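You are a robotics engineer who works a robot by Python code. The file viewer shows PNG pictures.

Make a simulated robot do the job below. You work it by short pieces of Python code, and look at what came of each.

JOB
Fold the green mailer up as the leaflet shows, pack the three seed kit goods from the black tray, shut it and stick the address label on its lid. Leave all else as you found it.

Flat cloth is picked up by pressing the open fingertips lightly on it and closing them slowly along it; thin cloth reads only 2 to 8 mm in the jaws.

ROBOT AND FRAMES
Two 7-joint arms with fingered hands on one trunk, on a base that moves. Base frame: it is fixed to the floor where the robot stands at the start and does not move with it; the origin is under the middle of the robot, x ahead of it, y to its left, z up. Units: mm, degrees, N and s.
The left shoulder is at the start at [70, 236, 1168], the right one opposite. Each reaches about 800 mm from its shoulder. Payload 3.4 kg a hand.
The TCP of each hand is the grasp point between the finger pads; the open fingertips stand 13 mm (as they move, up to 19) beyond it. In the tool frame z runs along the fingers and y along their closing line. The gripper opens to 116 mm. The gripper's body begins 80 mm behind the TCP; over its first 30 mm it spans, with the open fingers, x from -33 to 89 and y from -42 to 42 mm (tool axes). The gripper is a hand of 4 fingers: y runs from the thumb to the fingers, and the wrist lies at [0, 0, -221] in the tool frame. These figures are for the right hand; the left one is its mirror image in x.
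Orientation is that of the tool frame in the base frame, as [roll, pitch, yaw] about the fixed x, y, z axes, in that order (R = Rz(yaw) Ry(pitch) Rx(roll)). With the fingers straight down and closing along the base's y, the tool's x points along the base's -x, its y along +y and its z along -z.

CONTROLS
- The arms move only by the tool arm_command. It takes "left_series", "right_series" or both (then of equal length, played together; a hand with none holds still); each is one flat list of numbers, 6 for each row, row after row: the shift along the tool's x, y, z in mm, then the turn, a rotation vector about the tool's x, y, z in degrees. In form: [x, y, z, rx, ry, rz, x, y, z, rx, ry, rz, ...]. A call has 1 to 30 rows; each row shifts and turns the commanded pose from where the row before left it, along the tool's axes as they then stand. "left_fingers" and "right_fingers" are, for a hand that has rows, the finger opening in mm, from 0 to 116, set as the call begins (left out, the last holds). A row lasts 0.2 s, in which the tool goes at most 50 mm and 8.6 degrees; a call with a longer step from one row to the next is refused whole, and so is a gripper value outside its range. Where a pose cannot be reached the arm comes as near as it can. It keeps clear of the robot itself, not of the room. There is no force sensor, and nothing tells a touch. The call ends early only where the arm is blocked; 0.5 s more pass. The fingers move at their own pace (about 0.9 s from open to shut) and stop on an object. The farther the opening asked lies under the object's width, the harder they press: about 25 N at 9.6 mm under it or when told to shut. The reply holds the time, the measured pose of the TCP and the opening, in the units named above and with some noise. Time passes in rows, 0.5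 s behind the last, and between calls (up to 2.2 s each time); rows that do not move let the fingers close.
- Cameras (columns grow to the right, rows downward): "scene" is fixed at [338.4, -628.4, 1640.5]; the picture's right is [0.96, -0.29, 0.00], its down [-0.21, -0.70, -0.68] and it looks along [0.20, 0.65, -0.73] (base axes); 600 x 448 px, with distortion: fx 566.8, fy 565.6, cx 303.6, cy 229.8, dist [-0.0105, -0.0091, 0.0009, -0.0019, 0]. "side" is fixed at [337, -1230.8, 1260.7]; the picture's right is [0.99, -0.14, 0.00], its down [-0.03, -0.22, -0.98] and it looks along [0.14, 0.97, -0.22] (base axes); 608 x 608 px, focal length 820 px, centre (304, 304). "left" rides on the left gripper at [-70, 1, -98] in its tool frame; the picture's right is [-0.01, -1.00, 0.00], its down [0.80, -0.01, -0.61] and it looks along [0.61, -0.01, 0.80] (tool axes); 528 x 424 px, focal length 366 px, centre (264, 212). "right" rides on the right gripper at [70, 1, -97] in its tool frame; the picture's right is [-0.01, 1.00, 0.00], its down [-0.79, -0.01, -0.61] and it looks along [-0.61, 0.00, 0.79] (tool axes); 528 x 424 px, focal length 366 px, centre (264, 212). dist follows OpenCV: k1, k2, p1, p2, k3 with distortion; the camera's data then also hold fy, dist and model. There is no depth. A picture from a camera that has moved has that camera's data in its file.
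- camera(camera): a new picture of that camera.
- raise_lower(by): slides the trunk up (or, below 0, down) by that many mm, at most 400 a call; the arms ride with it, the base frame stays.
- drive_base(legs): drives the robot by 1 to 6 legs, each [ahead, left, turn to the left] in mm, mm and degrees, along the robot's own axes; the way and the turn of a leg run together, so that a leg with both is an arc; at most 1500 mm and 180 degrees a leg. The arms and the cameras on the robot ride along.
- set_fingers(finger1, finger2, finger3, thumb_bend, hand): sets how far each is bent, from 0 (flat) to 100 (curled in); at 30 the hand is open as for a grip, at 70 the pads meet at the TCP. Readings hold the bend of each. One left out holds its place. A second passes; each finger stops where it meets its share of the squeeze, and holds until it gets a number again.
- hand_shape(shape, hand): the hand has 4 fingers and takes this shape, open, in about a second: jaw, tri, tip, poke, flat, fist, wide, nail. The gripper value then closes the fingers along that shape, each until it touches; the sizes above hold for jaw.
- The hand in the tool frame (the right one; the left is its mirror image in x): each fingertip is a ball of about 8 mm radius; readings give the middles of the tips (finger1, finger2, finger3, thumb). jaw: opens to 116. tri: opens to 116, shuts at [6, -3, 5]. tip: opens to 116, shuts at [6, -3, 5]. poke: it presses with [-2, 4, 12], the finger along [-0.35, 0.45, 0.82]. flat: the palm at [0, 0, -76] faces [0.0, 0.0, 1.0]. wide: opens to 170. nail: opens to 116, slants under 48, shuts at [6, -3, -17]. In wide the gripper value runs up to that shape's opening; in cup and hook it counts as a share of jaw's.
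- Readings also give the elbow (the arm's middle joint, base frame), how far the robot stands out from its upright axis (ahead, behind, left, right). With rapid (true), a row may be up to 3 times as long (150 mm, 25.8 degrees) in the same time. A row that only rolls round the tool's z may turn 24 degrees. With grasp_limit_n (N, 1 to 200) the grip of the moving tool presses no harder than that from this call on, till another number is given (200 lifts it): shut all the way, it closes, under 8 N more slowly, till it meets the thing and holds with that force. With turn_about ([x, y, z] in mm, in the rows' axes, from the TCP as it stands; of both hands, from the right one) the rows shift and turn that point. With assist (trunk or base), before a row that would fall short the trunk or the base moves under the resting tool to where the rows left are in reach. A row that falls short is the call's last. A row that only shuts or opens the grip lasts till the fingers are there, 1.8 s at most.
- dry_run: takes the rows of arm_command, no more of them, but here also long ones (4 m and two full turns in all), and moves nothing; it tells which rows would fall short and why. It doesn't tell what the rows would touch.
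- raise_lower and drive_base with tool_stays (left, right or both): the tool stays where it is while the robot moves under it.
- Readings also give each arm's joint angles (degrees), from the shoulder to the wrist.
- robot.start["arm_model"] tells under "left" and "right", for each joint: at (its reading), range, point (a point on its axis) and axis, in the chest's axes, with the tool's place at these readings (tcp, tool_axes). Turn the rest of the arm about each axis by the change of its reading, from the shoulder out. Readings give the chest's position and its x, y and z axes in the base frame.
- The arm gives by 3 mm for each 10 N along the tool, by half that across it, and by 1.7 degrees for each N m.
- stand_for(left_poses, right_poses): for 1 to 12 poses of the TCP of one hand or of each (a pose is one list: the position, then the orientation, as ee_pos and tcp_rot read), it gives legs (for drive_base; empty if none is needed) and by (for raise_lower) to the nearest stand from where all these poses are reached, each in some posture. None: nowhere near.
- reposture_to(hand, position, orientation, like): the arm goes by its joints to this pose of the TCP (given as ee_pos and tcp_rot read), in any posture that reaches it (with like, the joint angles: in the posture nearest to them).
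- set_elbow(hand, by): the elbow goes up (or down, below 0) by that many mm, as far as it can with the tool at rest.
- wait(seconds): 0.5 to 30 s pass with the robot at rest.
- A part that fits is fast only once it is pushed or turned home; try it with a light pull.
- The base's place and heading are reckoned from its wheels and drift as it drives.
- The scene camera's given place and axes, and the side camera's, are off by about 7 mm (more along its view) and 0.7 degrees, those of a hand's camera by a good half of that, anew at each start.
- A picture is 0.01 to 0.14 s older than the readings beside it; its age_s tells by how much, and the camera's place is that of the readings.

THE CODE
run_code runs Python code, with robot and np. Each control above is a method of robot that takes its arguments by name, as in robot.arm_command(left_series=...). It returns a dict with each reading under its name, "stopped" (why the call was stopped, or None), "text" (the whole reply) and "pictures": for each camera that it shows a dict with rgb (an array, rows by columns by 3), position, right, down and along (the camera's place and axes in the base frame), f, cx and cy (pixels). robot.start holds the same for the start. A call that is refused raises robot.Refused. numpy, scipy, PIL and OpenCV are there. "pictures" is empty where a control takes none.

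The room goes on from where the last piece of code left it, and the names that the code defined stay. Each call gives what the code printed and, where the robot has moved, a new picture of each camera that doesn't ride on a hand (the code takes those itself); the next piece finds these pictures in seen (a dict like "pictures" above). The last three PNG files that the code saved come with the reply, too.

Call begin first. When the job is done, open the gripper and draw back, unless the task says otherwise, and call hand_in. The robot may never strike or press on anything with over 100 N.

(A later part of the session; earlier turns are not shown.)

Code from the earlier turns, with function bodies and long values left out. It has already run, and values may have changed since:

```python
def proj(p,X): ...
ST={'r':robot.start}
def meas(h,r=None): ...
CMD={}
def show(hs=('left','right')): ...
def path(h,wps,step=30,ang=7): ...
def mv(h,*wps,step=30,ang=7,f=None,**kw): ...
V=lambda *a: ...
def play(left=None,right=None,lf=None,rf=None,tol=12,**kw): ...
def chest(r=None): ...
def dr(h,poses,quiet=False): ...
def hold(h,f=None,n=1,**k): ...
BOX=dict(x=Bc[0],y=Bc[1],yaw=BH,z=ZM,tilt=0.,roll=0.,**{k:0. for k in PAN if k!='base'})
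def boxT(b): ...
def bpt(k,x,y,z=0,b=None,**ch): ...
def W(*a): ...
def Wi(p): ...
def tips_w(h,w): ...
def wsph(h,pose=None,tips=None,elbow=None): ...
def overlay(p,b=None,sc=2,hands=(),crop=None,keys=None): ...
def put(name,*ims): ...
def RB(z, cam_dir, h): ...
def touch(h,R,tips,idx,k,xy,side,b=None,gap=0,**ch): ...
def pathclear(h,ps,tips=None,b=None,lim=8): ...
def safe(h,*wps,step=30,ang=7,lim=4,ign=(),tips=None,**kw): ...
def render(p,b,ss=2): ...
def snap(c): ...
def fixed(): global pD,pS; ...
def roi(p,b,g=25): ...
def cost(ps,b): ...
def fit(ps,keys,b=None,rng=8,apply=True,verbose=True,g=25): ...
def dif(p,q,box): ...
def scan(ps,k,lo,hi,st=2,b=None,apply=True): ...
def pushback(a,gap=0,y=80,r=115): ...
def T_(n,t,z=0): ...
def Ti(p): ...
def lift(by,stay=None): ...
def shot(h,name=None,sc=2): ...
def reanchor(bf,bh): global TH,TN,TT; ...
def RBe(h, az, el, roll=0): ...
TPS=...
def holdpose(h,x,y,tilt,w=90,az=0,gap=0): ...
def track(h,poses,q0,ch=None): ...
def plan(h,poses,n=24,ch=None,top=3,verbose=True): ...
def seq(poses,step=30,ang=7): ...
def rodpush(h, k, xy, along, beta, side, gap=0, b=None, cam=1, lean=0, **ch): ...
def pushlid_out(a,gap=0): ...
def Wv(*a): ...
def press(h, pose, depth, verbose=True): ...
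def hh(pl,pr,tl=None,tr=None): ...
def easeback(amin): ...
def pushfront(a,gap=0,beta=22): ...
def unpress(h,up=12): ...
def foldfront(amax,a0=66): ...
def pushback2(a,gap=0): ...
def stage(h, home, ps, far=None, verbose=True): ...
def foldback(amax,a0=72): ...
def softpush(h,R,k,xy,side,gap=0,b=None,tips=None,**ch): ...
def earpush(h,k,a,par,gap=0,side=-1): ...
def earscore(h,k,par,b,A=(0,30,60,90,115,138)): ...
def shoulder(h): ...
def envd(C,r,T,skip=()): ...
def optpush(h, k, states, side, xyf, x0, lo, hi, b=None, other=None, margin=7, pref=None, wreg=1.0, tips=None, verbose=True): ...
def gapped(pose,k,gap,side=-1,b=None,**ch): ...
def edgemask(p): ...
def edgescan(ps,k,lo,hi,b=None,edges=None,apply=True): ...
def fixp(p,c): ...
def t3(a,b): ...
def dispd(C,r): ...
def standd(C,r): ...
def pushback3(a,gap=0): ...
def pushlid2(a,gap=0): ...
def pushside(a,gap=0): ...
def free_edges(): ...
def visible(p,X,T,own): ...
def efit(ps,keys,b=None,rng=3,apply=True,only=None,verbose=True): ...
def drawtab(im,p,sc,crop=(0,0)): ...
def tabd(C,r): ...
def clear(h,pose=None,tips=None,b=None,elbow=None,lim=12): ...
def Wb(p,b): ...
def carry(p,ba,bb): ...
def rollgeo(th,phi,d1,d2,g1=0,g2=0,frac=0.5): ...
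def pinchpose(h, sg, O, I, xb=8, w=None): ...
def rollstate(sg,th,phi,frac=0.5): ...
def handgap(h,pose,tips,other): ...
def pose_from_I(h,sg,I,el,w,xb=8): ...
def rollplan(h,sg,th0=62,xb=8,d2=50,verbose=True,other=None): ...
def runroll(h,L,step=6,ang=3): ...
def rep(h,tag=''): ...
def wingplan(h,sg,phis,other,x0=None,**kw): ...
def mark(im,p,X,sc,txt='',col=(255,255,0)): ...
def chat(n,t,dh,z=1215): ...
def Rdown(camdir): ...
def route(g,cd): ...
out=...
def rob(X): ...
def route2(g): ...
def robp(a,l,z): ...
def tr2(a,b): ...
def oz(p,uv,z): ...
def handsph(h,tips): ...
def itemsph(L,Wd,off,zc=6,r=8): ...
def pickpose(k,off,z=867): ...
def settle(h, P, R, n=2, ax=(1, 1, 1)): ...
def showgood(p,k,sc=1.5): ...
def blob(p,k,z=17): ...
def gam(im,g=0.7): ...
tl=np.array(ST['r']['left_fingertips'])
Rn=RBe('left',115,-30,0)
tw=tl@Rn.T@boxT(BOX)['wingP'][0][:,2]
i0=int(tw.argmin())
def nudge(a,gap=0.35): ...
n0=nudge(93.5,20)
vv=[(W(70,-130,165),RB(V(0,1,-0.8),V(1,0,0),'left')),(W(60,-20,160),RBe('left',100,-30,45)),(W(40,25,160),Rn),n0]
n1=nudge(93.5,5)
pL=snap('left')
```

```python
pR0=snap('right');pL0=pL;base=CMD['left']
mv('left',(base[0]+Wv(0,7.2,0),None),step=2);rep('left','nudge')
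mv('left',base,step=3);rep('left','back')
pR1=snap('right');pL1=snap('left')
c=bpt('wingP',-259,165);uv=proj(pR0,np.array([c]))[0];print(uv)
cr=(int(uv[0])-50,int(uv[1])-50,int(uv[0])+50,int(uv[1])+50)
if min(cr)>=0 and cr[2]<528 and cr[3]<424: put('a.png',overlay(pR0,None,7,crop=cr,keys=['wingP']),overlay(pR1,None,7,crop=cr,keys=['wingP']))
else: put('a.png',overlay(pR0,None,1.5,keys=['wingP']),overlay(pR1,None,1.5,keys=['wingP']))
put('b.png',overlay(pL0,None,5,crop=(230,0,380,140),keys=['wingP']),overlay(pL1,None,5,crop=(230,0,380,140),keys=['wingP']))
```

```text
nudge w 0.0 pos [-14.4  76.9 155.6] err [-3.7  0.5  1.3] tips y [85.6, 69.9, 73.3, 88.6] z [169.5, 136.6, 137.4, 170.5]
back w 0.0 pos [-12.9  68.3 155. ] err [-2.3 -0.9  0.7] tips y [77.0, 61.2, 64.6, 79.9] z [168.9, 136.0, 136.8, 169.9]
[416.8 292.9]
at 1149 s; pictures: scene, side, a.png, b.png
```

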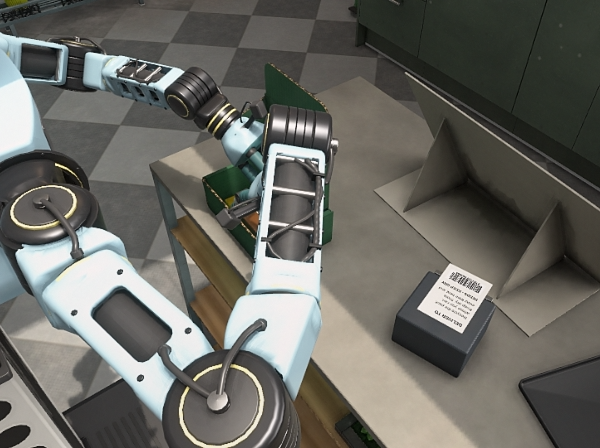

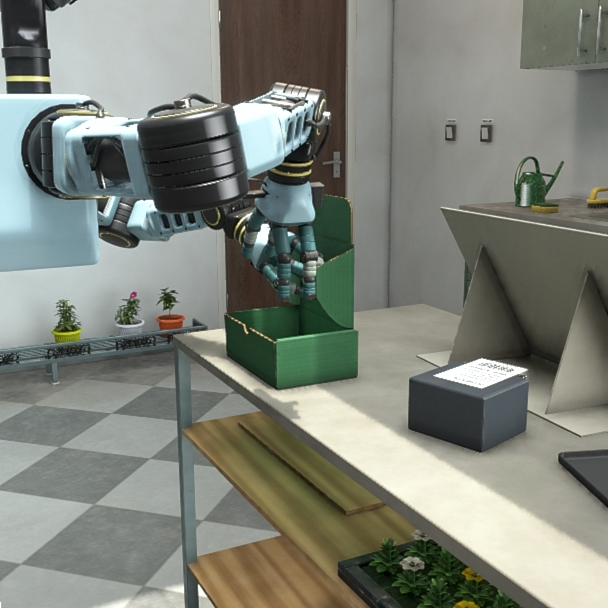

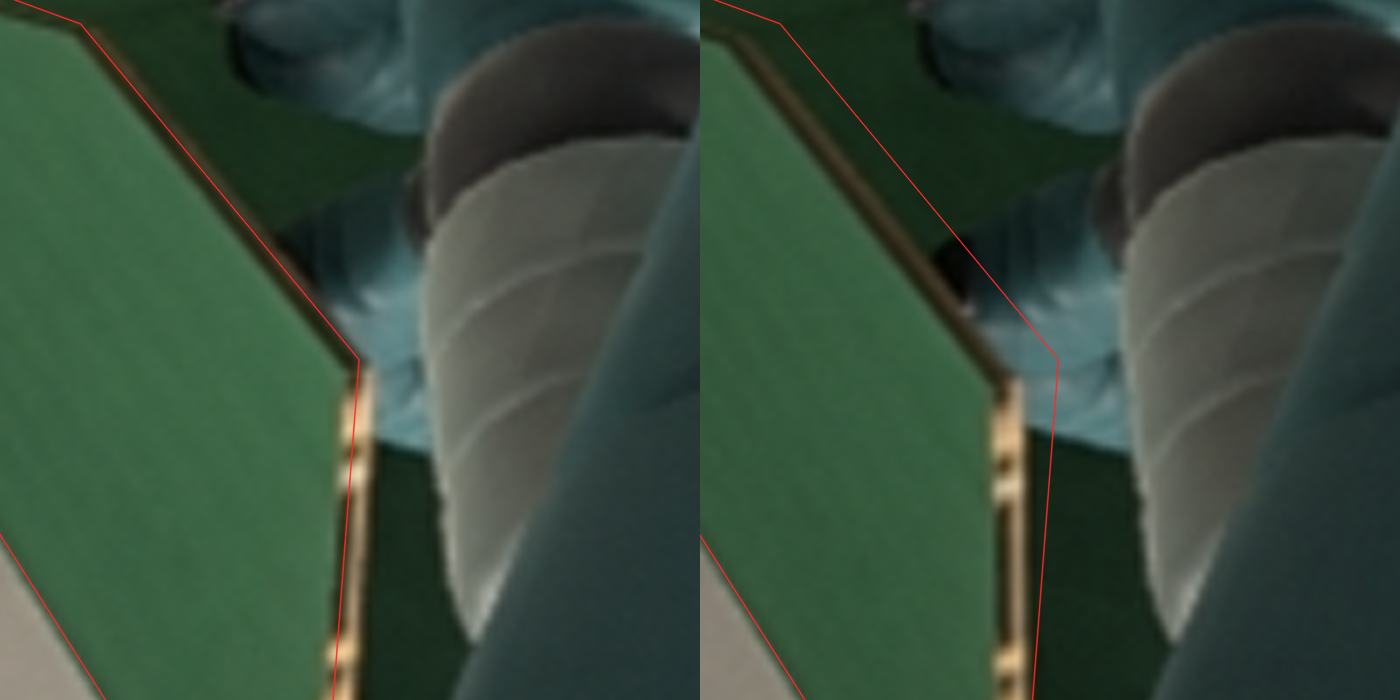

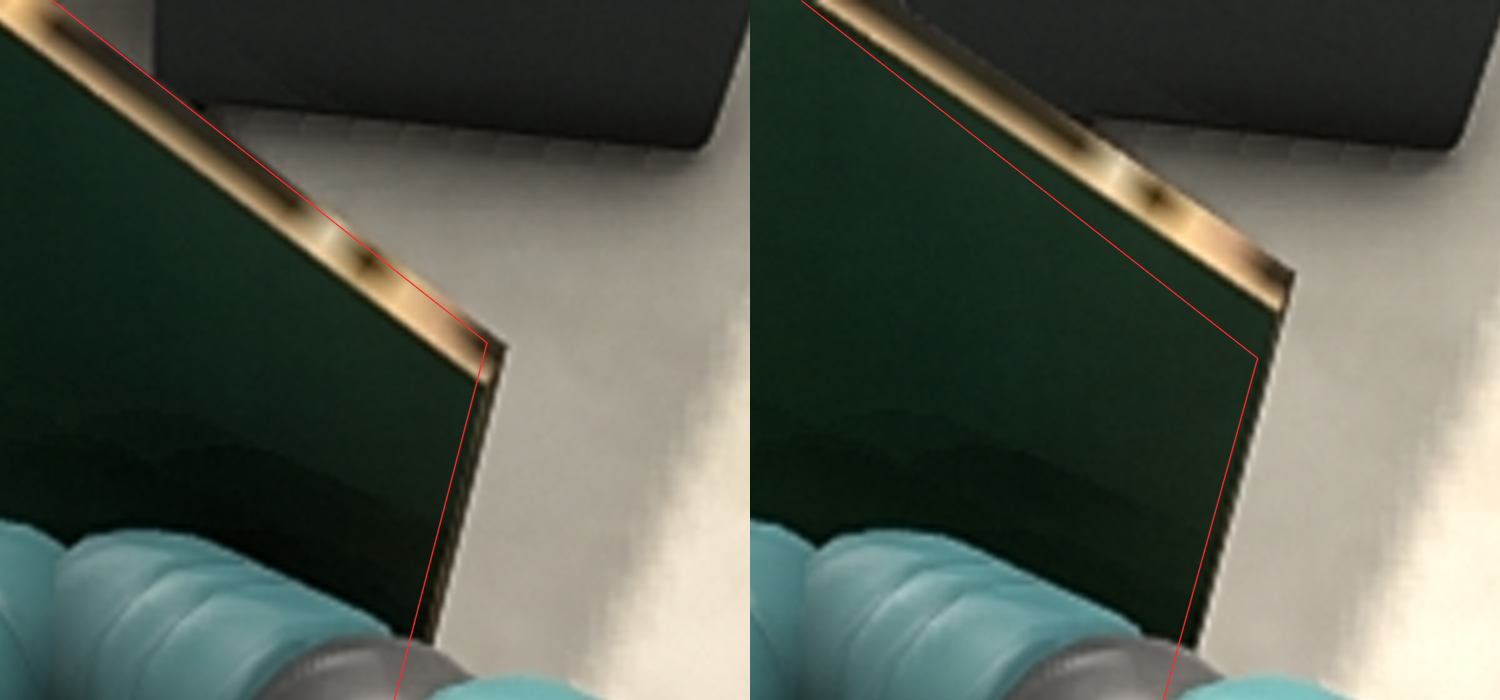

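```python
for a in (93.5,91,89,88): print(a,((proj(pR1,np.array([bpt('wingP',-259,165,wingP=a)]))[0]+0.5-cr[:2])*7).round())
BOX['wingP']=89
safe('left',n0,(W(40,25,160),Rn),vv[1],vv[0],lim=8)
for az,el,ro in [(78,-35,90),(78,-35,-90),(72,-30,90),(80,-45,90)]:
    R=RBe('left',az,el,ro);tw=tl@R.T@Wv(1,0,0);i0=int(tw.argmax())
    P=W(-71.5-1.4-8-1,-55,52)-R@tl[i0];bs=(P,R)
    print(az,el,ro,Wi(P).round(),clear('left',bs,tl,lim=20),round(np.linalg.norm(P+R@V(0,0,-221)-shoulder('left'))),Wi(P+R@V(0,0,-221)).round())
print(Wi(shoulder('left')).round(),Wi(shoulder('right')).round())
```

```text
93.5 [359. 360.]
91 [330. 367.]
89 [307. 373.]
88 [295. 376.]
78 -35 90 [-102.  -59.   48.] {'back': (0.9, 'tip0-'), 'lid': (1.7, 'mid0-'), 'beM': (10.0, 'mid3+'), 'sideM': (10.1, 'mid3+'), 'inM': (14.4, 'mid3-'), 'wingM': (7.6, 'prox0+')} 554 [-139. -236.  175.]
78 -35 -90 [-102.  -57.   50.] {'back': (0.9, 'tip2-'), 'lid': (1.7, 'mid2-'), 'beM': (9.9, 'mid1+'), 'sideM': (10.2, 'prox1-'), 'inM': (14.4, 'mid1-'), 'wingM': (7.9, 'prox2+')} 553 [-139. -234.  177.]
72 -30 90 [-102.  -56.   48.] {'back': (0.9, 'tip0-'), 'lid': (3.4, 'mid0-'), 'beM': (14.7, 'mid3+'), 'sideM': (15.2, 'mid3+'), 'inM': (19.0, 'mid3-'), 'wingM': (11.5, 'prox0+')} 580 [-161. -238.  158.]
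80 -45 90 [-102.  -60.   50.] {'back': (0.5, 'mid0-'), 'lid': (0.2, 'prox0-'), 'beM': (8.2, 'mid3+'), 'sideM': (8.4, 'mid3+'), 'inM': (12.6, 'mid3-'), 'wingM': (3.8, 'palm-')} 535 [-129. -214.  206.]
[ 376. -264.  375.] [368. 208. 375.]
at 1154 s; pictures: scene, side
```

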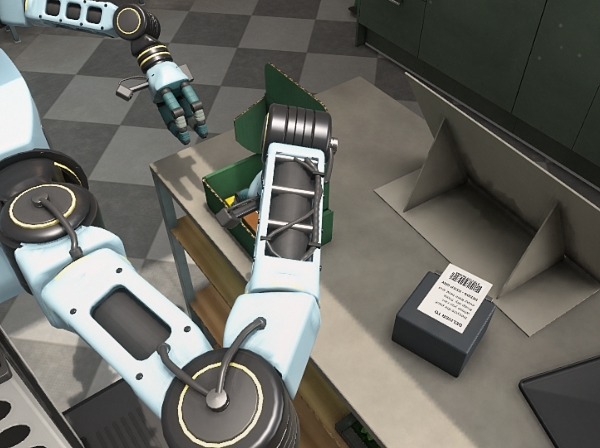

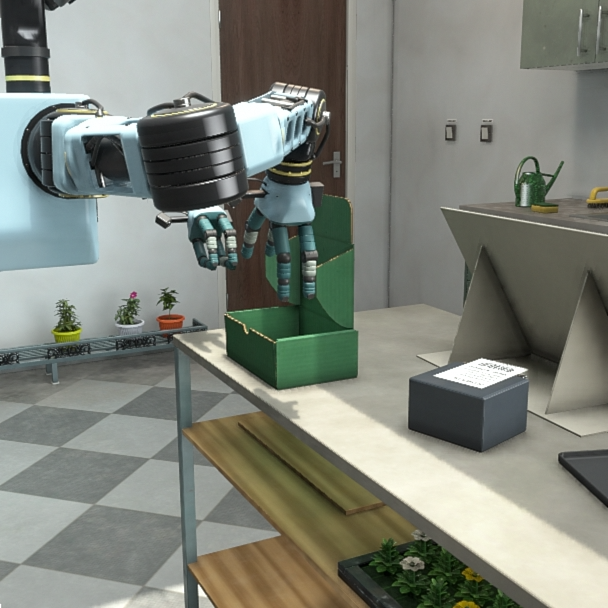

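```python
def lt(psi,phi):
    a=V(np.cos(np.radians(psi)),np.sin(np.radians(psi)));al=np.radians(psi-phi);b=V(np.cos(al),np.sin(al))
    H=V(-71.5-78.5*np.cos(np.radians(BOX['back'])),78.5);return H+140*a,a,b,V(-a[1],a[0]),V(-b[1],b[0])
def ltstate(psi,phi): return dict(BOX,lid=180-psi-BOX['back'],tuck=phi)
def xzpose(m,ang,y,cs=1,tz=4.0):
    z=V(np.cos(np.radians(ang)),np.sin(np.radians(ang)));q=m-z*tz
    return (W(q[0],y,q[1]),RB(V(z[0],0,z[1]),V(0,cs,0),'right'))
YT=-35
def tuckpath(cs):
    L=[]
    for phi in (0,8,16,26,38,50,62,74,86,96,104,112):
        psi=np.interp(phi,[0,60,112],[88.8,88,87]);lead=np.interp(phi,[0,16,60,112],[0,10,8,-12])
        C,a,b,n1,n2=lt(psi,phi);L.append((xzpose(C+54*b,psi-phi-lead-180,YT,cs),psi,phi))
    return L
R=RBe('left',77,-30,90);tw=tl@R.T@Wv(1,0,0);i0=int(tw.argmax())
bs=(W(-71.5-1.4-8-1,-52,47)-R@tl[i0],R);print(clear('left',bs,tl,lim=20),round(np.linalg.norm(bs[0]+R@V(0,0,-221)-shoulder('left'))))
bs1=(bs[0]+Wv(-10,-5,0),R);bs2=(bs[0]+Wv(-8,-110,15),R)
vL=[(W(40,-230,150),RBe('left',90,-35,90)),(W(-70,-200,90),R),bs2,bs1]
ps=path('left',vL);print(pathclear('left',ps,lim=12),dr('left',ps+[bs]))
for cs in (1,-1):
    TP=tuckpath(cs);up=(TP[0][0][0]+V(0,0,45),TP[0][0][1])
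    ps=path('right',[(W(30,60,330),RB(V(0,0,-1),V(1,cs,0),'right')),up]);print(cs,pathclear('right',ps,tips_w('right',30),lim=12),dr('right',ps+seq([up]+[t[0] for t in TP])[1:]))
for p,psi,phi in TP[::3]+TP[-1:]: print(psi,phi,Wi(p[0]).round(),clear('right',p,TPS['right'],ltstate(psi,phi),lim=15))
```

```text
{'back': (1.0, 'tip0-'), 'lid': (2.8, 'mid0-'), 'beM': (11.2, 'mid3+'), 'sideM': (11.2, 'prox3+'), 'inM': (16.1, 'mid3-'), 'wingM': (8.9, 'prox0+')} 566
{'back': (10.5, 'tip0-', 13), 'beM': (10.5, 'tip0-', 13), 'sideM': (10.0, 'tip0-', 13), 'lid': (11.9, 'mid0-', 14), 'wingM': (12.0, 'mid0+', 14)} True
right hand would fall short: row 18 (row 18: joint 2, 6 at its end (1 is at the shoulder); short by 10.0 mm and 7.0 degrees; another posture of the arm reaches the last pose; with assist the robot looks for a place from which the rows are in reach)
1 {} False
right hand would fall short: row 18 (row 18: joint 2, 6 at its end (1 is at the shoulder); short by 10.0 mm and 7.0 degrees; another posture of the arm reaches the last pose; with assist the robot looks for a place from which the rows are in reach)
-1 {} False
88.8 0 [-68. -35. 276.] {'tuck': (-3.5, 'tip2+')}
88.45333333333333 26 [-41. -35. 270.] {'tuck': (-3.6, 'tip2+')}
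87.96153846153847 62 [-15. -35. 243.] {'tuck': (-3.5, 'tip2+')}
87.3076923076923 96 [ -8. -35. 210.] {'tuck': (-3.5, 'tip2+')}
87.0 112 [-12. -35. 195.] {'tuck': (-3.6, 'tip2+')}
at 1154 s; pictures: scene, side
```

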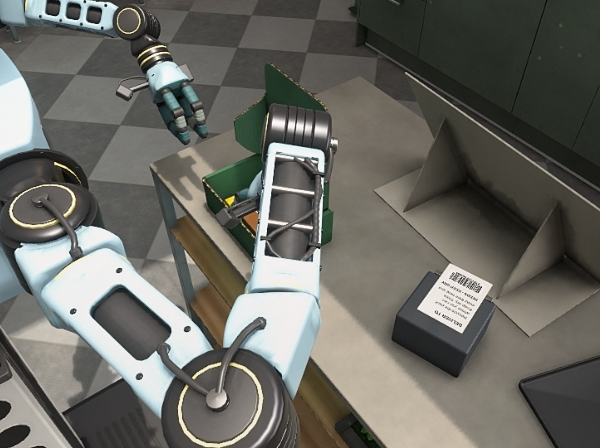

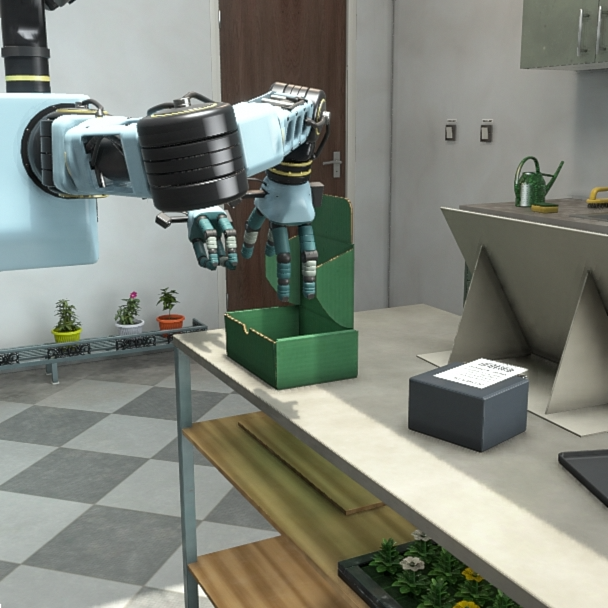

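```python
cp,cA=chest();print(cp)
for YT in (-30,10):
  for dz in (-40,0,60):
    for cs in (1,):
        TP=tuckpath(cs);up=(TP[0][0][0]+V(0,0,40),TP[0][0][1])
        o=plan('right',seq([up]+[t[0] for t in TP],step=20,ang=8),n=10,ch=(cp+V(0,0,dz),cA),verbose=False)
        print(YT,dz,cs,[(round(a[1]),a[2].round().tolist(),a[3].round().tolist()) for a in o[:2]])
show(['right'])
```

```text
[  55.1    9.9 1225.6]
-30 -40 1 []
-30 0 1 []
-30 60 1 []
10 -40 1 []
10 0 1 []
10 60 1 [(2, [105.0, 18.0, -93.0, 78.0, 103.0, -94.0, -119.0], [63.0, 18.0, -124.0, 108.0, -45.0, -113.0, -66.0])]
right pos [ 436.  -116.9 1060.3] rot [ 163.4    0.1 -164.1] err [ 1.6  0.7 -0.7] ang 0.2 w 115.7 J [ 88.  87. -77. 137. 108. -84. -38.] elb [ 310. -446. 1232.]
at 1154 s; pictures: none, as the robot has not moved
```

```python
def tuckpath(cs,gam,yt,r=46,phis=(0,8,16,26,38,50,62,74,86,96,104,112)):
    L=[]
    for phi in phis:
        psi=np.interp(phi,[0,60,112],[88.8,88,87]);C,a,b,n1,n2=lt(psi,phi);g=np.radians(gam)
        z=V(-b[0]*np.cos(g),-np.sin(g),-b[1]*np.cos(g));x=V(-b[0]*np.sin(g),np.cos(g),-b[1]*np.sin(g))*cs
        m=C+r*b;L.append(((W(*(V(m[0],yt,m[1])-4*z)),RB(z,x,'right')),psi,phi))
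    return L
for gam_ in (30,45):
  for cs in (-1,1):
    for yt in (-25,):
        TP=tuckpath(cs,gam_,yt);up=(TP[0][0][0]-TP[0][0][1][:,2]*60,TP[0][0][1])
        o=plan('right',seq([up]+[t[0] for t in TP],step=20,ang=8),n=10,verbose=False)
        cl={}
        for p,psi,phi in TP:
            for k,v in clear('right',p,TPS['right'],ltstate(psi,phi),lim=15).items():
                if k not in cl or v[0]<cl[k][0]: cl[k]=v+(phi,)
        print(gam_,cs,yt,[(round(a[1]),a[2].round().tolist(),a[3].round().tolist()) for a in o[:2]],cl)
```

```text
30 -1 -25 [(8, [98.0, 34.0, -76.0, 86.0, 111.0, -83.0, 56.0], [48.0, 42.0, -99.0, 116.0, -81.0, -64.0, 110.0]), (8, [87.0, 30.0, -61.0, 86.0, 101.0, -92.0, 58.0], [6.0, 34.0, -54.0, 116.0, -106.0, -33.0, 112.0])] {'tuck': (-3.5, 'tip3+', 0)}
30 1 -25 [(8, [94.0, 34.0, -71.0, 86.0, 108.0, -85.0, -124.0], [40.0, 43.0, -90.0, 116.0, -85.0, -57.0, -70.0])] {'tuck': (-3.5, 'tip1+', 0), 'wingP': (2.6, 'cam+', 112)}
45 -1 -25 [(14, [87.0, 43.0, -70.0, 92.0, 117.0, -73.0, 48.0], [33.0, 50.0, -76.0, 116.0, -101.0, -35.0, 126.0]), (14, [74.0, 38.0, -52.0, 92.0, 105.0, -83.0, 52.0], [-9.0, 20.0, -26.0, 116.0, -42.0, 17.0, 42.0])] {'tuck': (-3.5, 'tip2+', 0), 'wingP': (12.8, 'pod+', 112)}
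45 1 -25 [(15, [81.0, 42.0, -62.0, 92.0, 112.0, -76.0, -130.0], [-14.0, 7.0, -17.0, 116.0, -71.0, 29.0, -118.0]), (15, [78.0, 40.0, -57.0, 92.0, -71.0, 79.0, 51.0], [3.0, 37.0, -41.0, 116.0, -149.0, -15.0, -20.0])] {'tuck': (-3.7, 'cam-', 0), 'wingP': (-13.9, 'cam-', 112)}
at 1154 s; pictures: none, as the robot has not moved
```

```python
def bisect(psi,phi,y,d1=45,d2=45,g1=0,g2=0,cs=-1,gam=0):
    C,a,b,n1,n2=lt(psi,phi);O=C-d1*a+(9.4+g1)*n1;I=C+d2*b+(9.4+g2)*n2
    return pairpose(O,I,y,cs,gam)
def pairpose(O,I,y,cs=-1,gam=0):
    d=I-O;L=np.linalg.norm(d);e=d/L;z2=V(e[1],-e[0]);w=L-16;g=np.radians(gam)
    z=V(z2[0]*np.cos(g),-np.sin(g),z2[1]*np.cos(g));x=V(z2[0]*np.sin(g),np.cos(g),z2[1]*np.sin(g))
    m=(O+I)/2;P=V(m[0],y,m[1])-z*tips_w('right',max(w,0))[0,2]-(x*19 if gam else 0)
    return (W(*P),RB(z,x*cs,'right')),w,np.degrees(np.arctan2(z2[1],z2[0]))
for gam_ in (0,15):
  for cs in (-1,1):
    L=[bisect(psi,phi,-30 if not gam_ else -15,cs=cs,gam=gam_) for psi,phi in [(58,85),(50,100),(42,112),(30,112),(22,108)]]
    o=plan('right',seq([l[0] for l in L],step=20,ang=8),n=8,verbose=False)
    print(gam_,cs,[(round(l[1]),round(l[2])) for l in L],[(round(a[1]),a[2].round().tolist(),a[3].round().tolist()) for a in o[:1]])
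safe('left',*vL,lim=8,step=22);mv('left',(bs[0]+Wv(-4,0,0),bs[1]),step=4);settle('left',bs[0]+Wv(-2,0,0),bs[1]);show(['left'])
P,R=meas('left');print([Wi(P+R@V(*t)).round(1).tolist() for t in ST['r']['left_fingertips']],clear('left',elbow=ST['r']['left_elbow'],lim=15))
pL=snap('left');fixed();put('a.png',overlay(pL,None,1.5),overlay(pS,None,2.5,hands=('left',),crop=(130,40,400,300)))
```

```text
0 -1 [(63, -75), (56, -90), (50, -104), (50, -116), (52, -122)] [(22, [98.0, 12.0, -97.0, 78.0, 113.0, -93.0, 66.0], [90.0, 17.0, -105.0, 123.0, 51.0, -89.0, 112.0])]
0 1 [(63, -75), (56, -90), (50, -104), (50, -116), (52, -122)] [(22, [97.0, 13.0, -96.0, 79.0, 112.0, -93.0, -114.0], [88.0, 18.0, -104.0, 124.0, 50.0, -89.0, -69.0])]
15 -1 [(63, -75), (56, -90), (50, -104), (50, -116), (52, -122)] [(25, [88.0, 23.0, -85.0, 87.0, 108.0, -87.0, 67.0], [76.0, 32.0, -96.0, 132.0, 38.0, -80.0, 101.0])]
15 1 [(63, -75), (56, -90), (50, -104), (50, -116), (52, -122)] [(24, [88.0, 24.0, -85.0, 87.0, 108.0, -87.0, -113.0], [76.0, 33.0, -96.0, 132.0, 38.0, -79.0, -80.0])]
left pos [570.4 188.6 892.4] rot [120.1   0.1   3. ] err [1.9 2.  1.6] ang 0.1 w 0.0 J [  62.   16.  -74.   37.  129.  -76. -102.] elb [ 272.  369. 1101.]
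[[-85.2, -53.6, 45.8], [-122.9, -47.0, 42.4], [-123.6, -52.0, 35.1], [-86.6, -59.9, 38.0]] {'back': (4.3, 'tip0-'), 'lid': (6.2, 'mid0-'), 'beM': (14.2, 'mid3+'), 'sideM': (14.4, 'prox3-'), 'wingM': (11.7, 'prox0+')}
at 1161 s; pictures: scene, side, a.png
```

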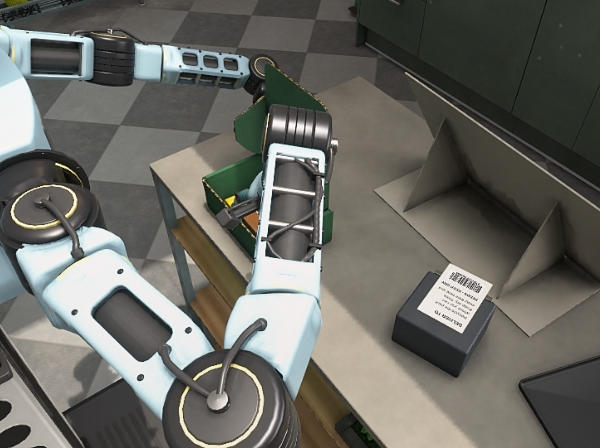

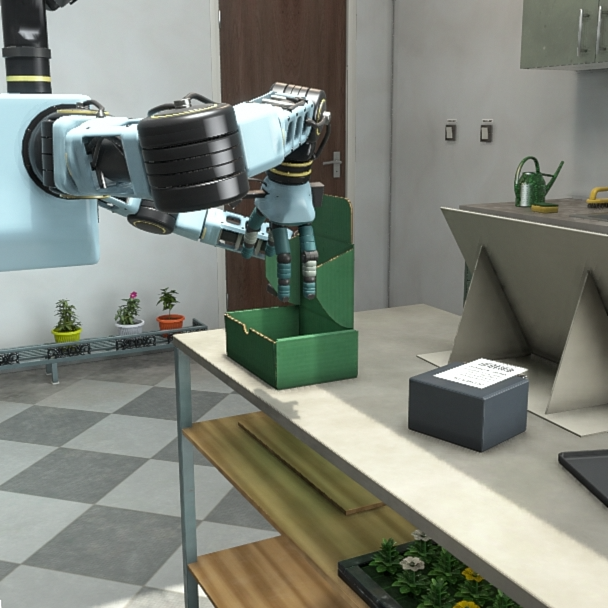

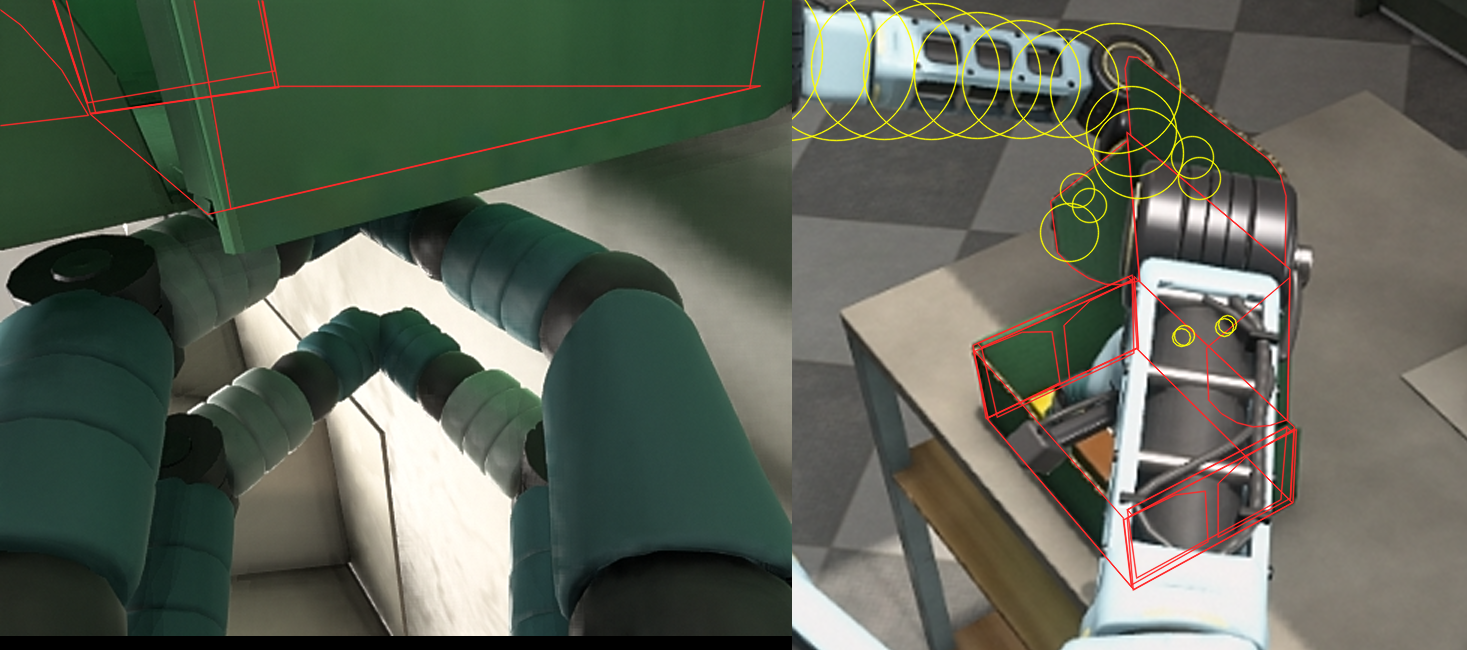

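```python
TP=tuckpath(-1,45,-25);T0=TP[0][0];up=(T0[0]-T0[1][:,2]*25+V(0,0,55),T0[1])
hold('right',36,2)
vR=[(W(60,130,310),RB(V(0,-0.6,-1),V(1,-0.7,0.4),'right')),(W(-20,40,360),T0[1]),up]
ps=path('right',vR);print(pathclear('right',ps,lim=15));assert dr('right',ps+seq([up]+[t[0] for t in TP])[1:])
safe('right',*vR,lim=10);settle('right',*up)
pR=snap('right');fixed();fit([pD,pS],['lid','tuck'],rng=2,apply=False)
put('a.png',overlay(pR,None,1.5,keys=['tuck','lid','wingP','wingM']),overlay(pD,None,2.5,hands=('right',),crop=(180,130,420,400)))
```

```text
{}
{'lid': 1.1, 'tuck': 3.0} 550
at 1169 s; pictures: scene, side, a.png
```

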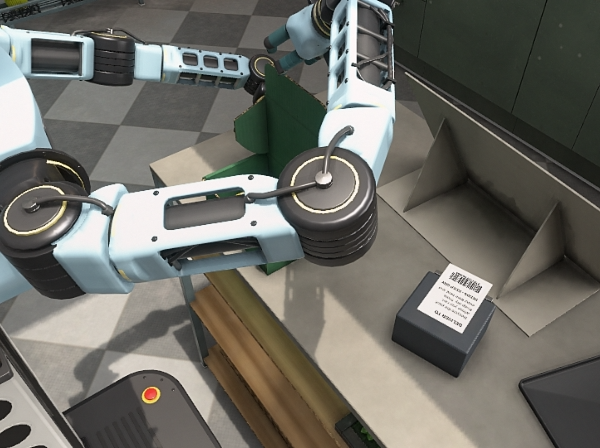

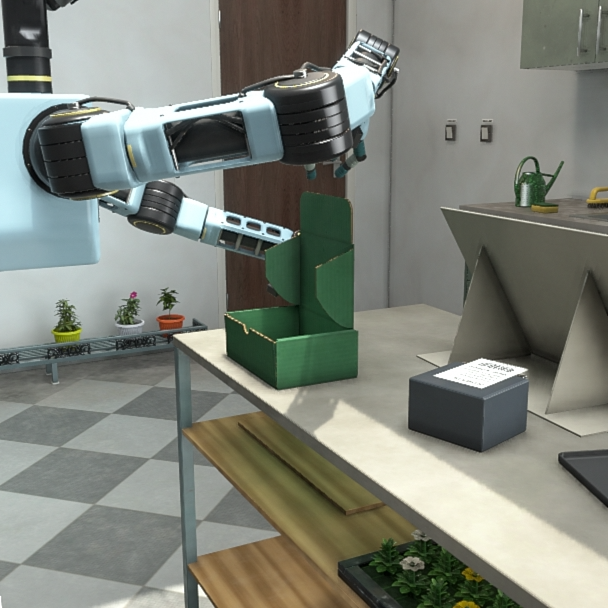

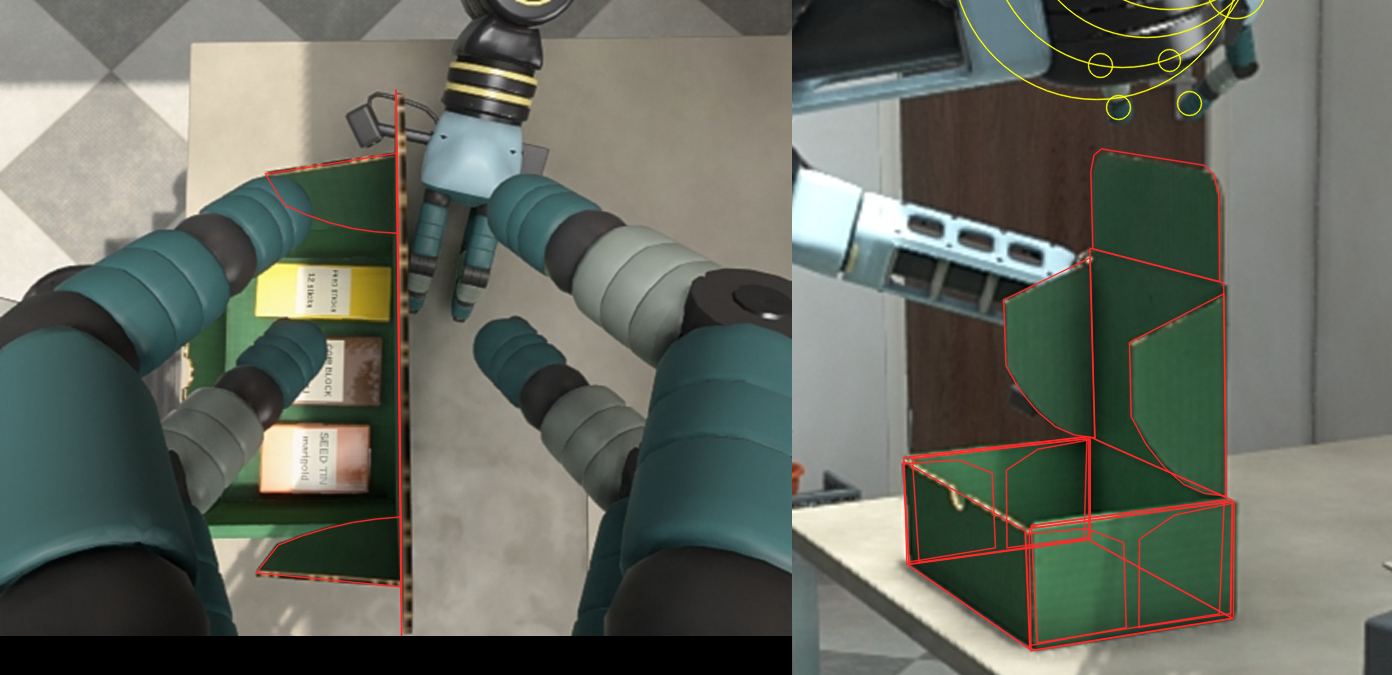

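```python
mv('right',T0,step=10);settle('right',*T0,n=1);offT=CMD['right'][0]-T0[0];print(offT)
hold('right',0,4);rep('right','pinch')
TPo=[((p[0]+offT,p[1]),psi,phi) for p,psi,phi in TP]
ps=seq([t[0] for t in TPo[:7]],step=6,ang=3)[1:];play(right=ps);rep('right','62');show(['right'])
pR=snap('right');fixed();b1=fit([pD,pS],['x','y','yaw','tilt','lid','tuck'],b=ltstate(88,62),rng=3,apply=False)
put('a.png',overlay(pR,ltstate(88,62),1.5,keys=['tuck','lid','wingP','wingM','base']),overlay(pD,ltstate(88,62),2.5,crop=(180,130,420,400)))
```

```text
[-2.5 -1.4  0.5]
pinch w 0.0 pos [-66.6 -23.5 266.7] err [-1.1 -2.  -1.1] tips y [-39.7, -12.5, -12.6, -39.1] z [277.1, 249.6, 250.2, 278.8]
62 w 0.5 pos [-21.8 -20.2 241.9] err [-1.3  1.3  1.6] tips y [-37.5, -9.3, -9.4, -34.9] z [255.1, 240.7, 229.4, 243.4]
right pos [ 500.4  130.4 1092.9] rot [109.  -18.6 148.1] err [ 1.6 -0.9  1.6] ang 0.6 w 0.5 J [ 76.  60. -89. 137.  16. -34.  86.] elb [ 404. -362. 1182.]
{'x': 493.0, 'y': 103.6, 'yaw': -162.7, 'tilt': -1.5, 'lid': 8.2, 'tuck': 61.4} 636
at 1180 s; pictures: scene, side, a.png
```

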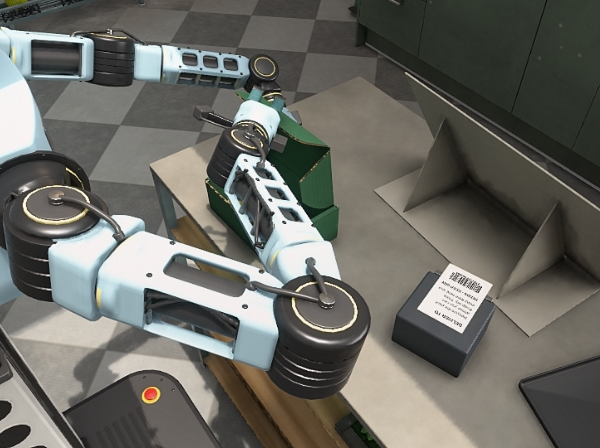

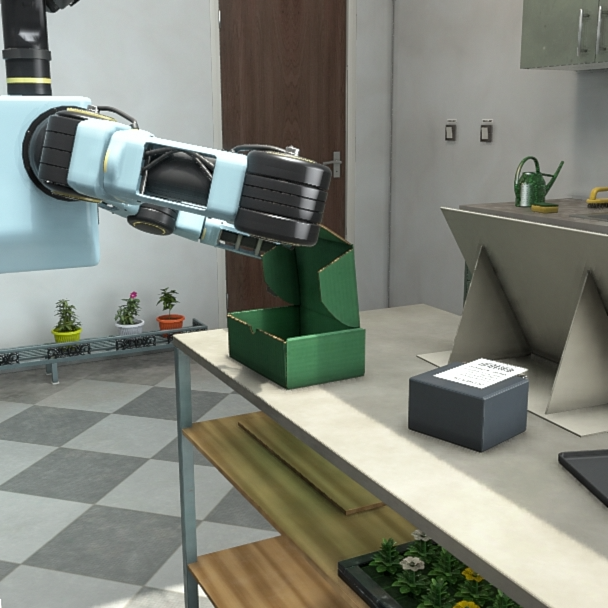

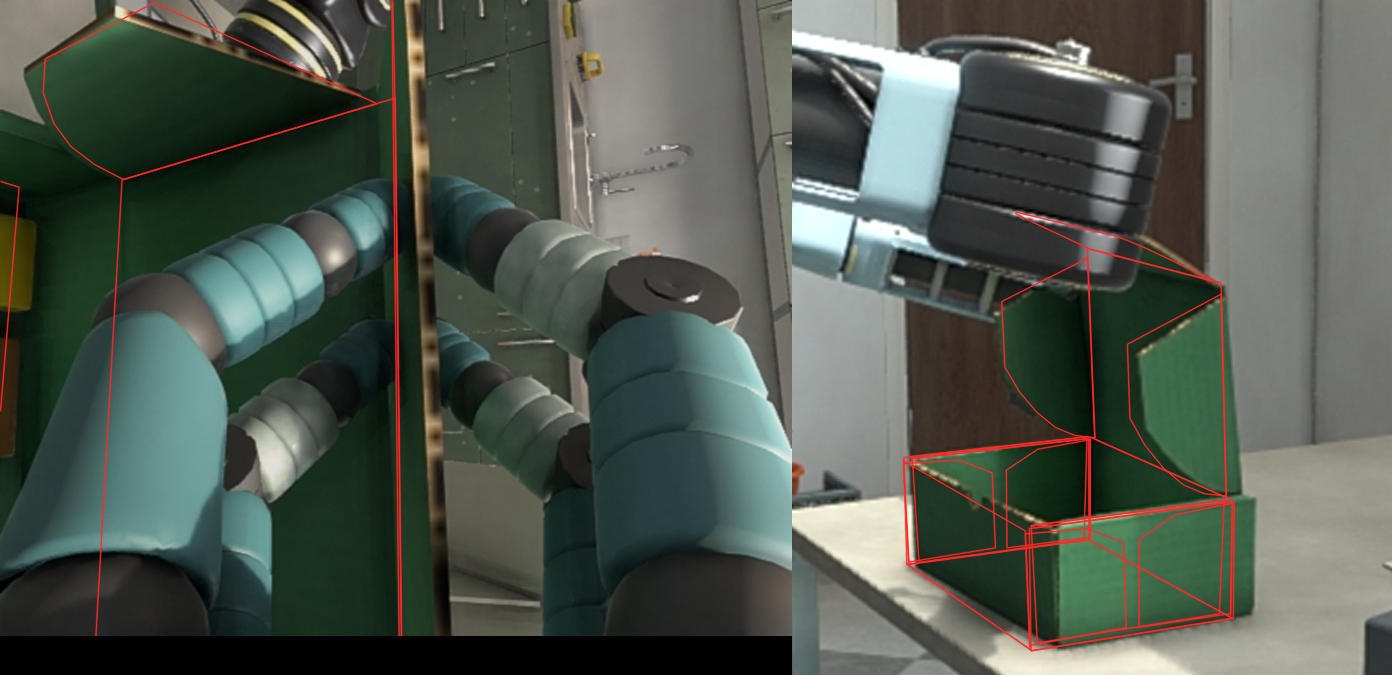

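```python
TPo2=[((p[0]+offT+Wv(-2,0,-3),p[1]),psi,phi) for p,psi,phi in TP]
ps=seq([CMD['right']]+[t[0] for t in TPo2[7:]],step=6,ang=3)[1:];assert dr('right',ps);play(right=ps);rep('right','112');show(['right','left'])
pR=snap('right');fixed();b1=fit([pD,pS],['x','y','yaw','tilt','lid','tuck'],b=dict(b1,tuck=105),rng=3,apply=False)
put('a.png',overlay(pR,b1,1.5,keys=['tuck','lid','wingP','wingM','base']),overlay(pD,b1,2.5,crop=(180,130,420,400)))
```

```text
112 w 0.1 pos [-20.6 -21.7 196.6] err [-0.8 -0.2  1.4] tips y [-37.4, -10.7, -10.8, -38.0] z [198.5, 210.4, 198.3, 187.7]
right pos [ 498.8  131.5 1047.6] rot [ 71.6  17.1 148.2] err [0.7 0.4 1.4] ang 0.3 w 0.1 J [  37.   50.  -81.  116. -100.  -38.  126.] elb [ 358. -346. 1072.]
left pos [571.1 188.  893.5] rot [120.1   0.1   3. ] err [2.6 1.4 2.7] ang 0.1 w 0.0 J [  62.   16.  -74.   36.  129.  -76. -102.] elb [ 270.  369. 1107.]
{'x': 492.6, 'y': 104.9, 'yaw': -162.4, 'tilt': -0.4, 'lid': 6.3, 'tuck': 105.6} 836
at 1184 s; pictures: scene, side, a.png
```

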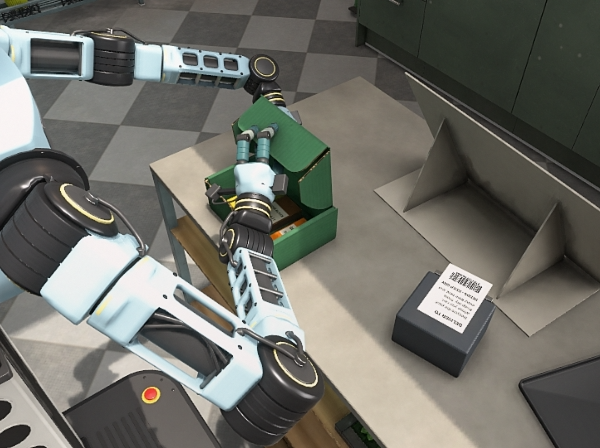

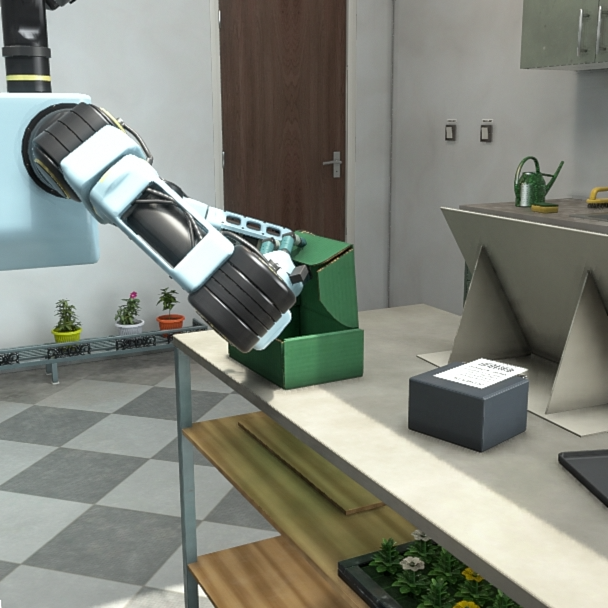

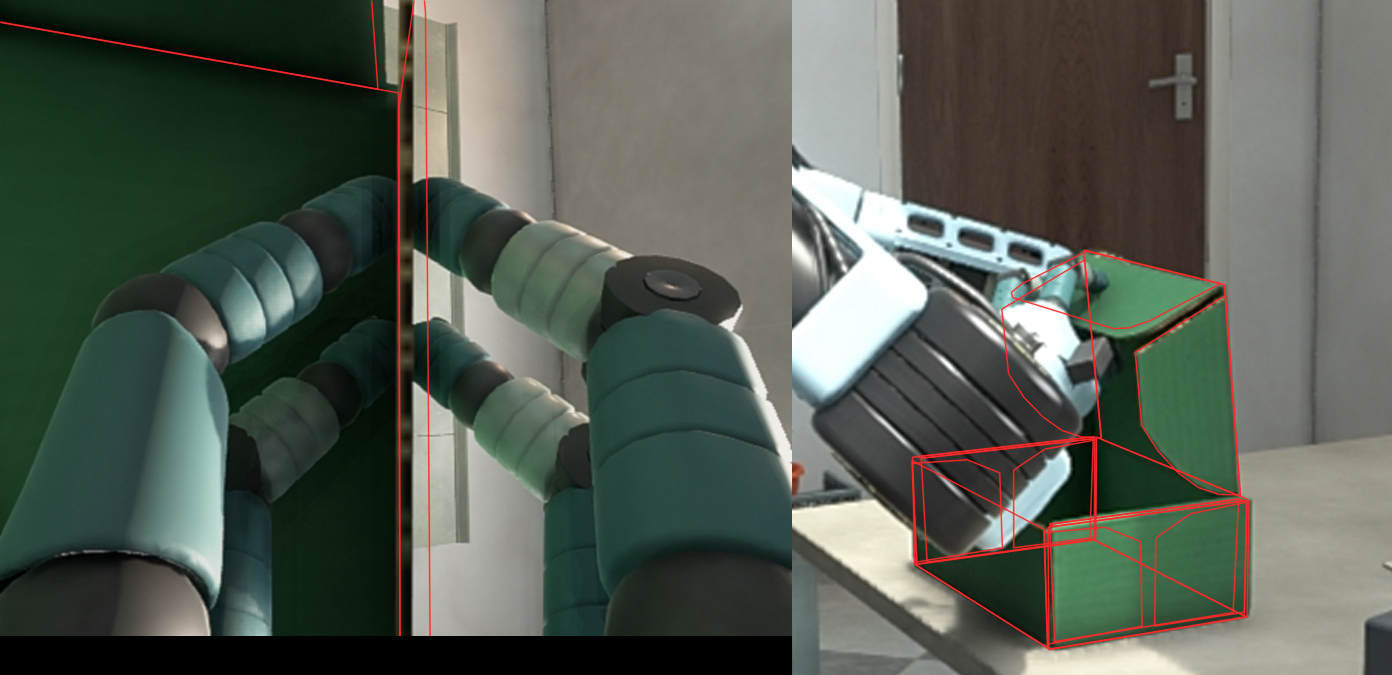

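```python
ps=seq([t[0] for t in TPo2[7:]][::-1],step=6,ang=3)[1:];play(right=ps)
hold('right',36,3)
P,R=CMD['right'];C,a,b,n1,n2=lt(86,74)
out=(P+Wv(b[0],0,b[1])*65,R);assert dr('right',path('right',[out]));mv('right',out,step=12);show(['right'])
pR=snap('right');fixed();b1=fit([pD,pS],['x','y','yaw','lid','tuck'],b=dict(b1,tuck=73,tilt=0,lid=3),rng=3,apply=False)
put('a.png',overlay(pR,b1,1.5),overlay(pD,b1,2.5,crop=(180,130,420,400)));pL=snap('left');put('b.png',overlay(pL,b1,1.5),overlay(pS,b1,2.5,crop=(130,40,400,300)))
```

```text
right hand would fall short: row 2, 3 (row 2: joint 4 at its end (1 is at the shoulder); short by 6.0 mm and 0.0 degrees; the last pose is in reach with the trunk moved by 50.0 mm; with assist the robot looks for a place from which the rows are in reach)
Traceback (most recent call last):
  File "code194", line 4, in <module>
    out=(P+Wv(b[0],0,b[1])*65,R);assert dr('right',path('right',[out]));mv('right',out,step=12);show(['right'])
                                        ~~^^^^^^^^^^^^^^^^^^^^^^^^^^^^^
AssertionError
at 1190 s; pictures: scene, side
```

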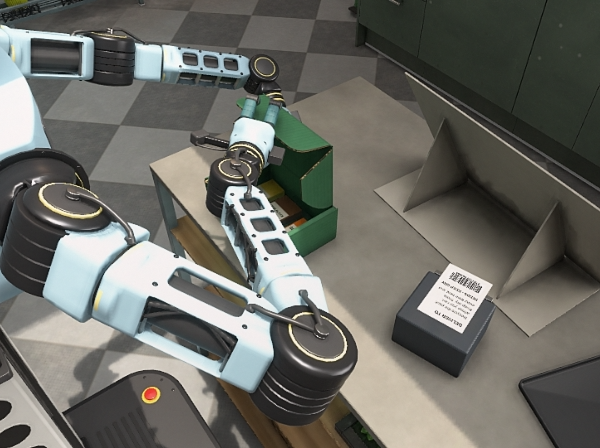

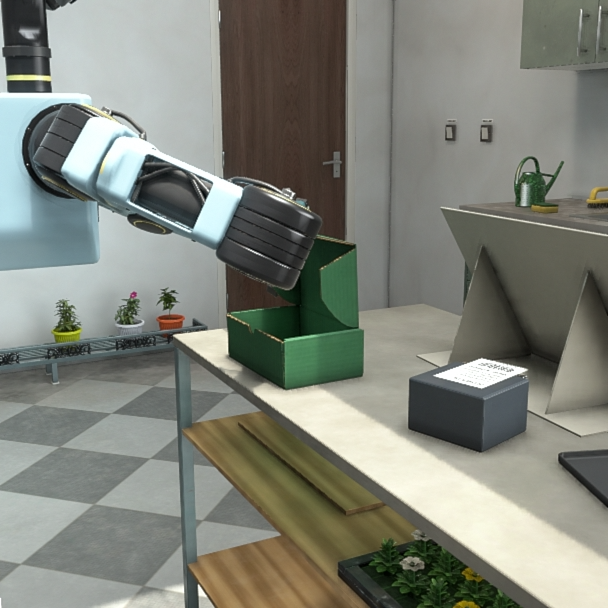

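```python
BOX.update(x=b1['x'],y=b1['y'],yaw=b1['yaw'],lid=5,tuck=74)
R2=tuckpath(-1,30,-25,phis=(74,))[0][0][1]
out=(P+Wv(b[0],0,b[1])*62+Wv(0,-35,0),R2)
ps=path('right',[out],step=10,ang=3);print(pathclear('right',ps,lim=12));assert dr('right',ps);play(right=ps);show(['right'])
pR=snap('right');fixed();b1=fit([pD,pS],['x','y','yaw','lid','tuck'],rng=3,apply=False)
put('a.png',overlay(pR,b1,1.5),overlay(pD,b1,2.5,crop=(180,130,420,400)));pL=snap('left');put('b.png',overlay(pL,b1,1.5),overlay(pS,b1,2.5,crop=(130,40,400,300)))
```

```text
{}
right hand would fall short: row 6, 7, 8 (row 6: joint 4 at its end (1 is at the shoulder); short by 10.0 mm and 2.0 degrees; the last pose is in reach with the trunk moved by 50.0 mm; with assist the robot looks for a place from which the rows are in reach)
Traceback (most recent call last):
  File "code195", line 4, in <module>
    ps=path('right',[out],step=10,ang=3);print(pathclear('right',ps,lim=12));assert dr('right',ps);play(right=ps);show(['right'])
                                                                                    ~~^^^^^^^^^^^^
AssertionError
at 1190 s; pictures: scene, side
```

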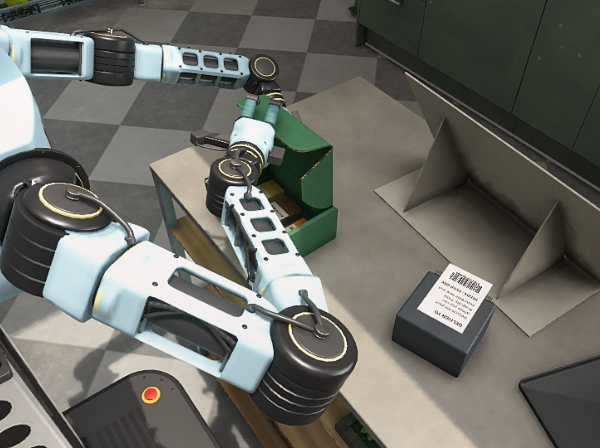

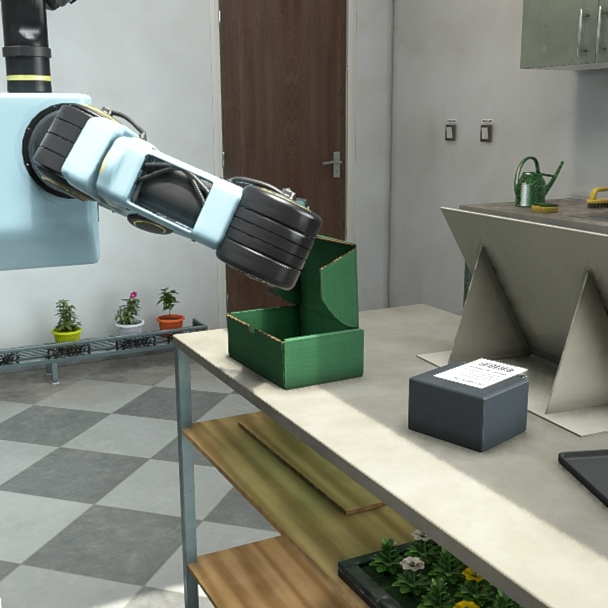

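```python
R2=tuckpath(-1,66,-25,phis=(74,))[0][0][1]
out=(P+Wv(b[0],0,b[1])*66+Wv(0,-15,0),R2)
ps=path('right',[out],step=10,ang=3);print(pathclear('right',ps,lim=12));assert dr('right',ps);play(right=ps);show(['right'])
pR=snap('right');fixed();b1=fit([pD,pS],['x','y','yaw','lid','tuck'],rng=3,apply=False)
put('a.png',overlay(pR,b1,1.5),overlay(pD,b1,2.5,crop=(180,130,420,400)));pL=snap('left');put('b.png',overlay(pL,b1,1.5),overlay(pS,b1,2.5,crop=(130,40,400,300)))
```

```text
{}
right pos [ 433.4  126.3 1091.2] rot [ 95.5 -12.8 173.1] err [ 2.7  0.8 -1. ] ang 0.3 w 36.5 J [ 54.  66. -79. 137. -13.  -3.  90.] elb [ 367. -392. 1151.]
{'x': 493.8, 'y': 105.3, 'yaw': -162.0, 'lid': 4.2, 'tuck': 74.0} 703
at 1192 s; pictures: scene, side, a.png, b.png
```

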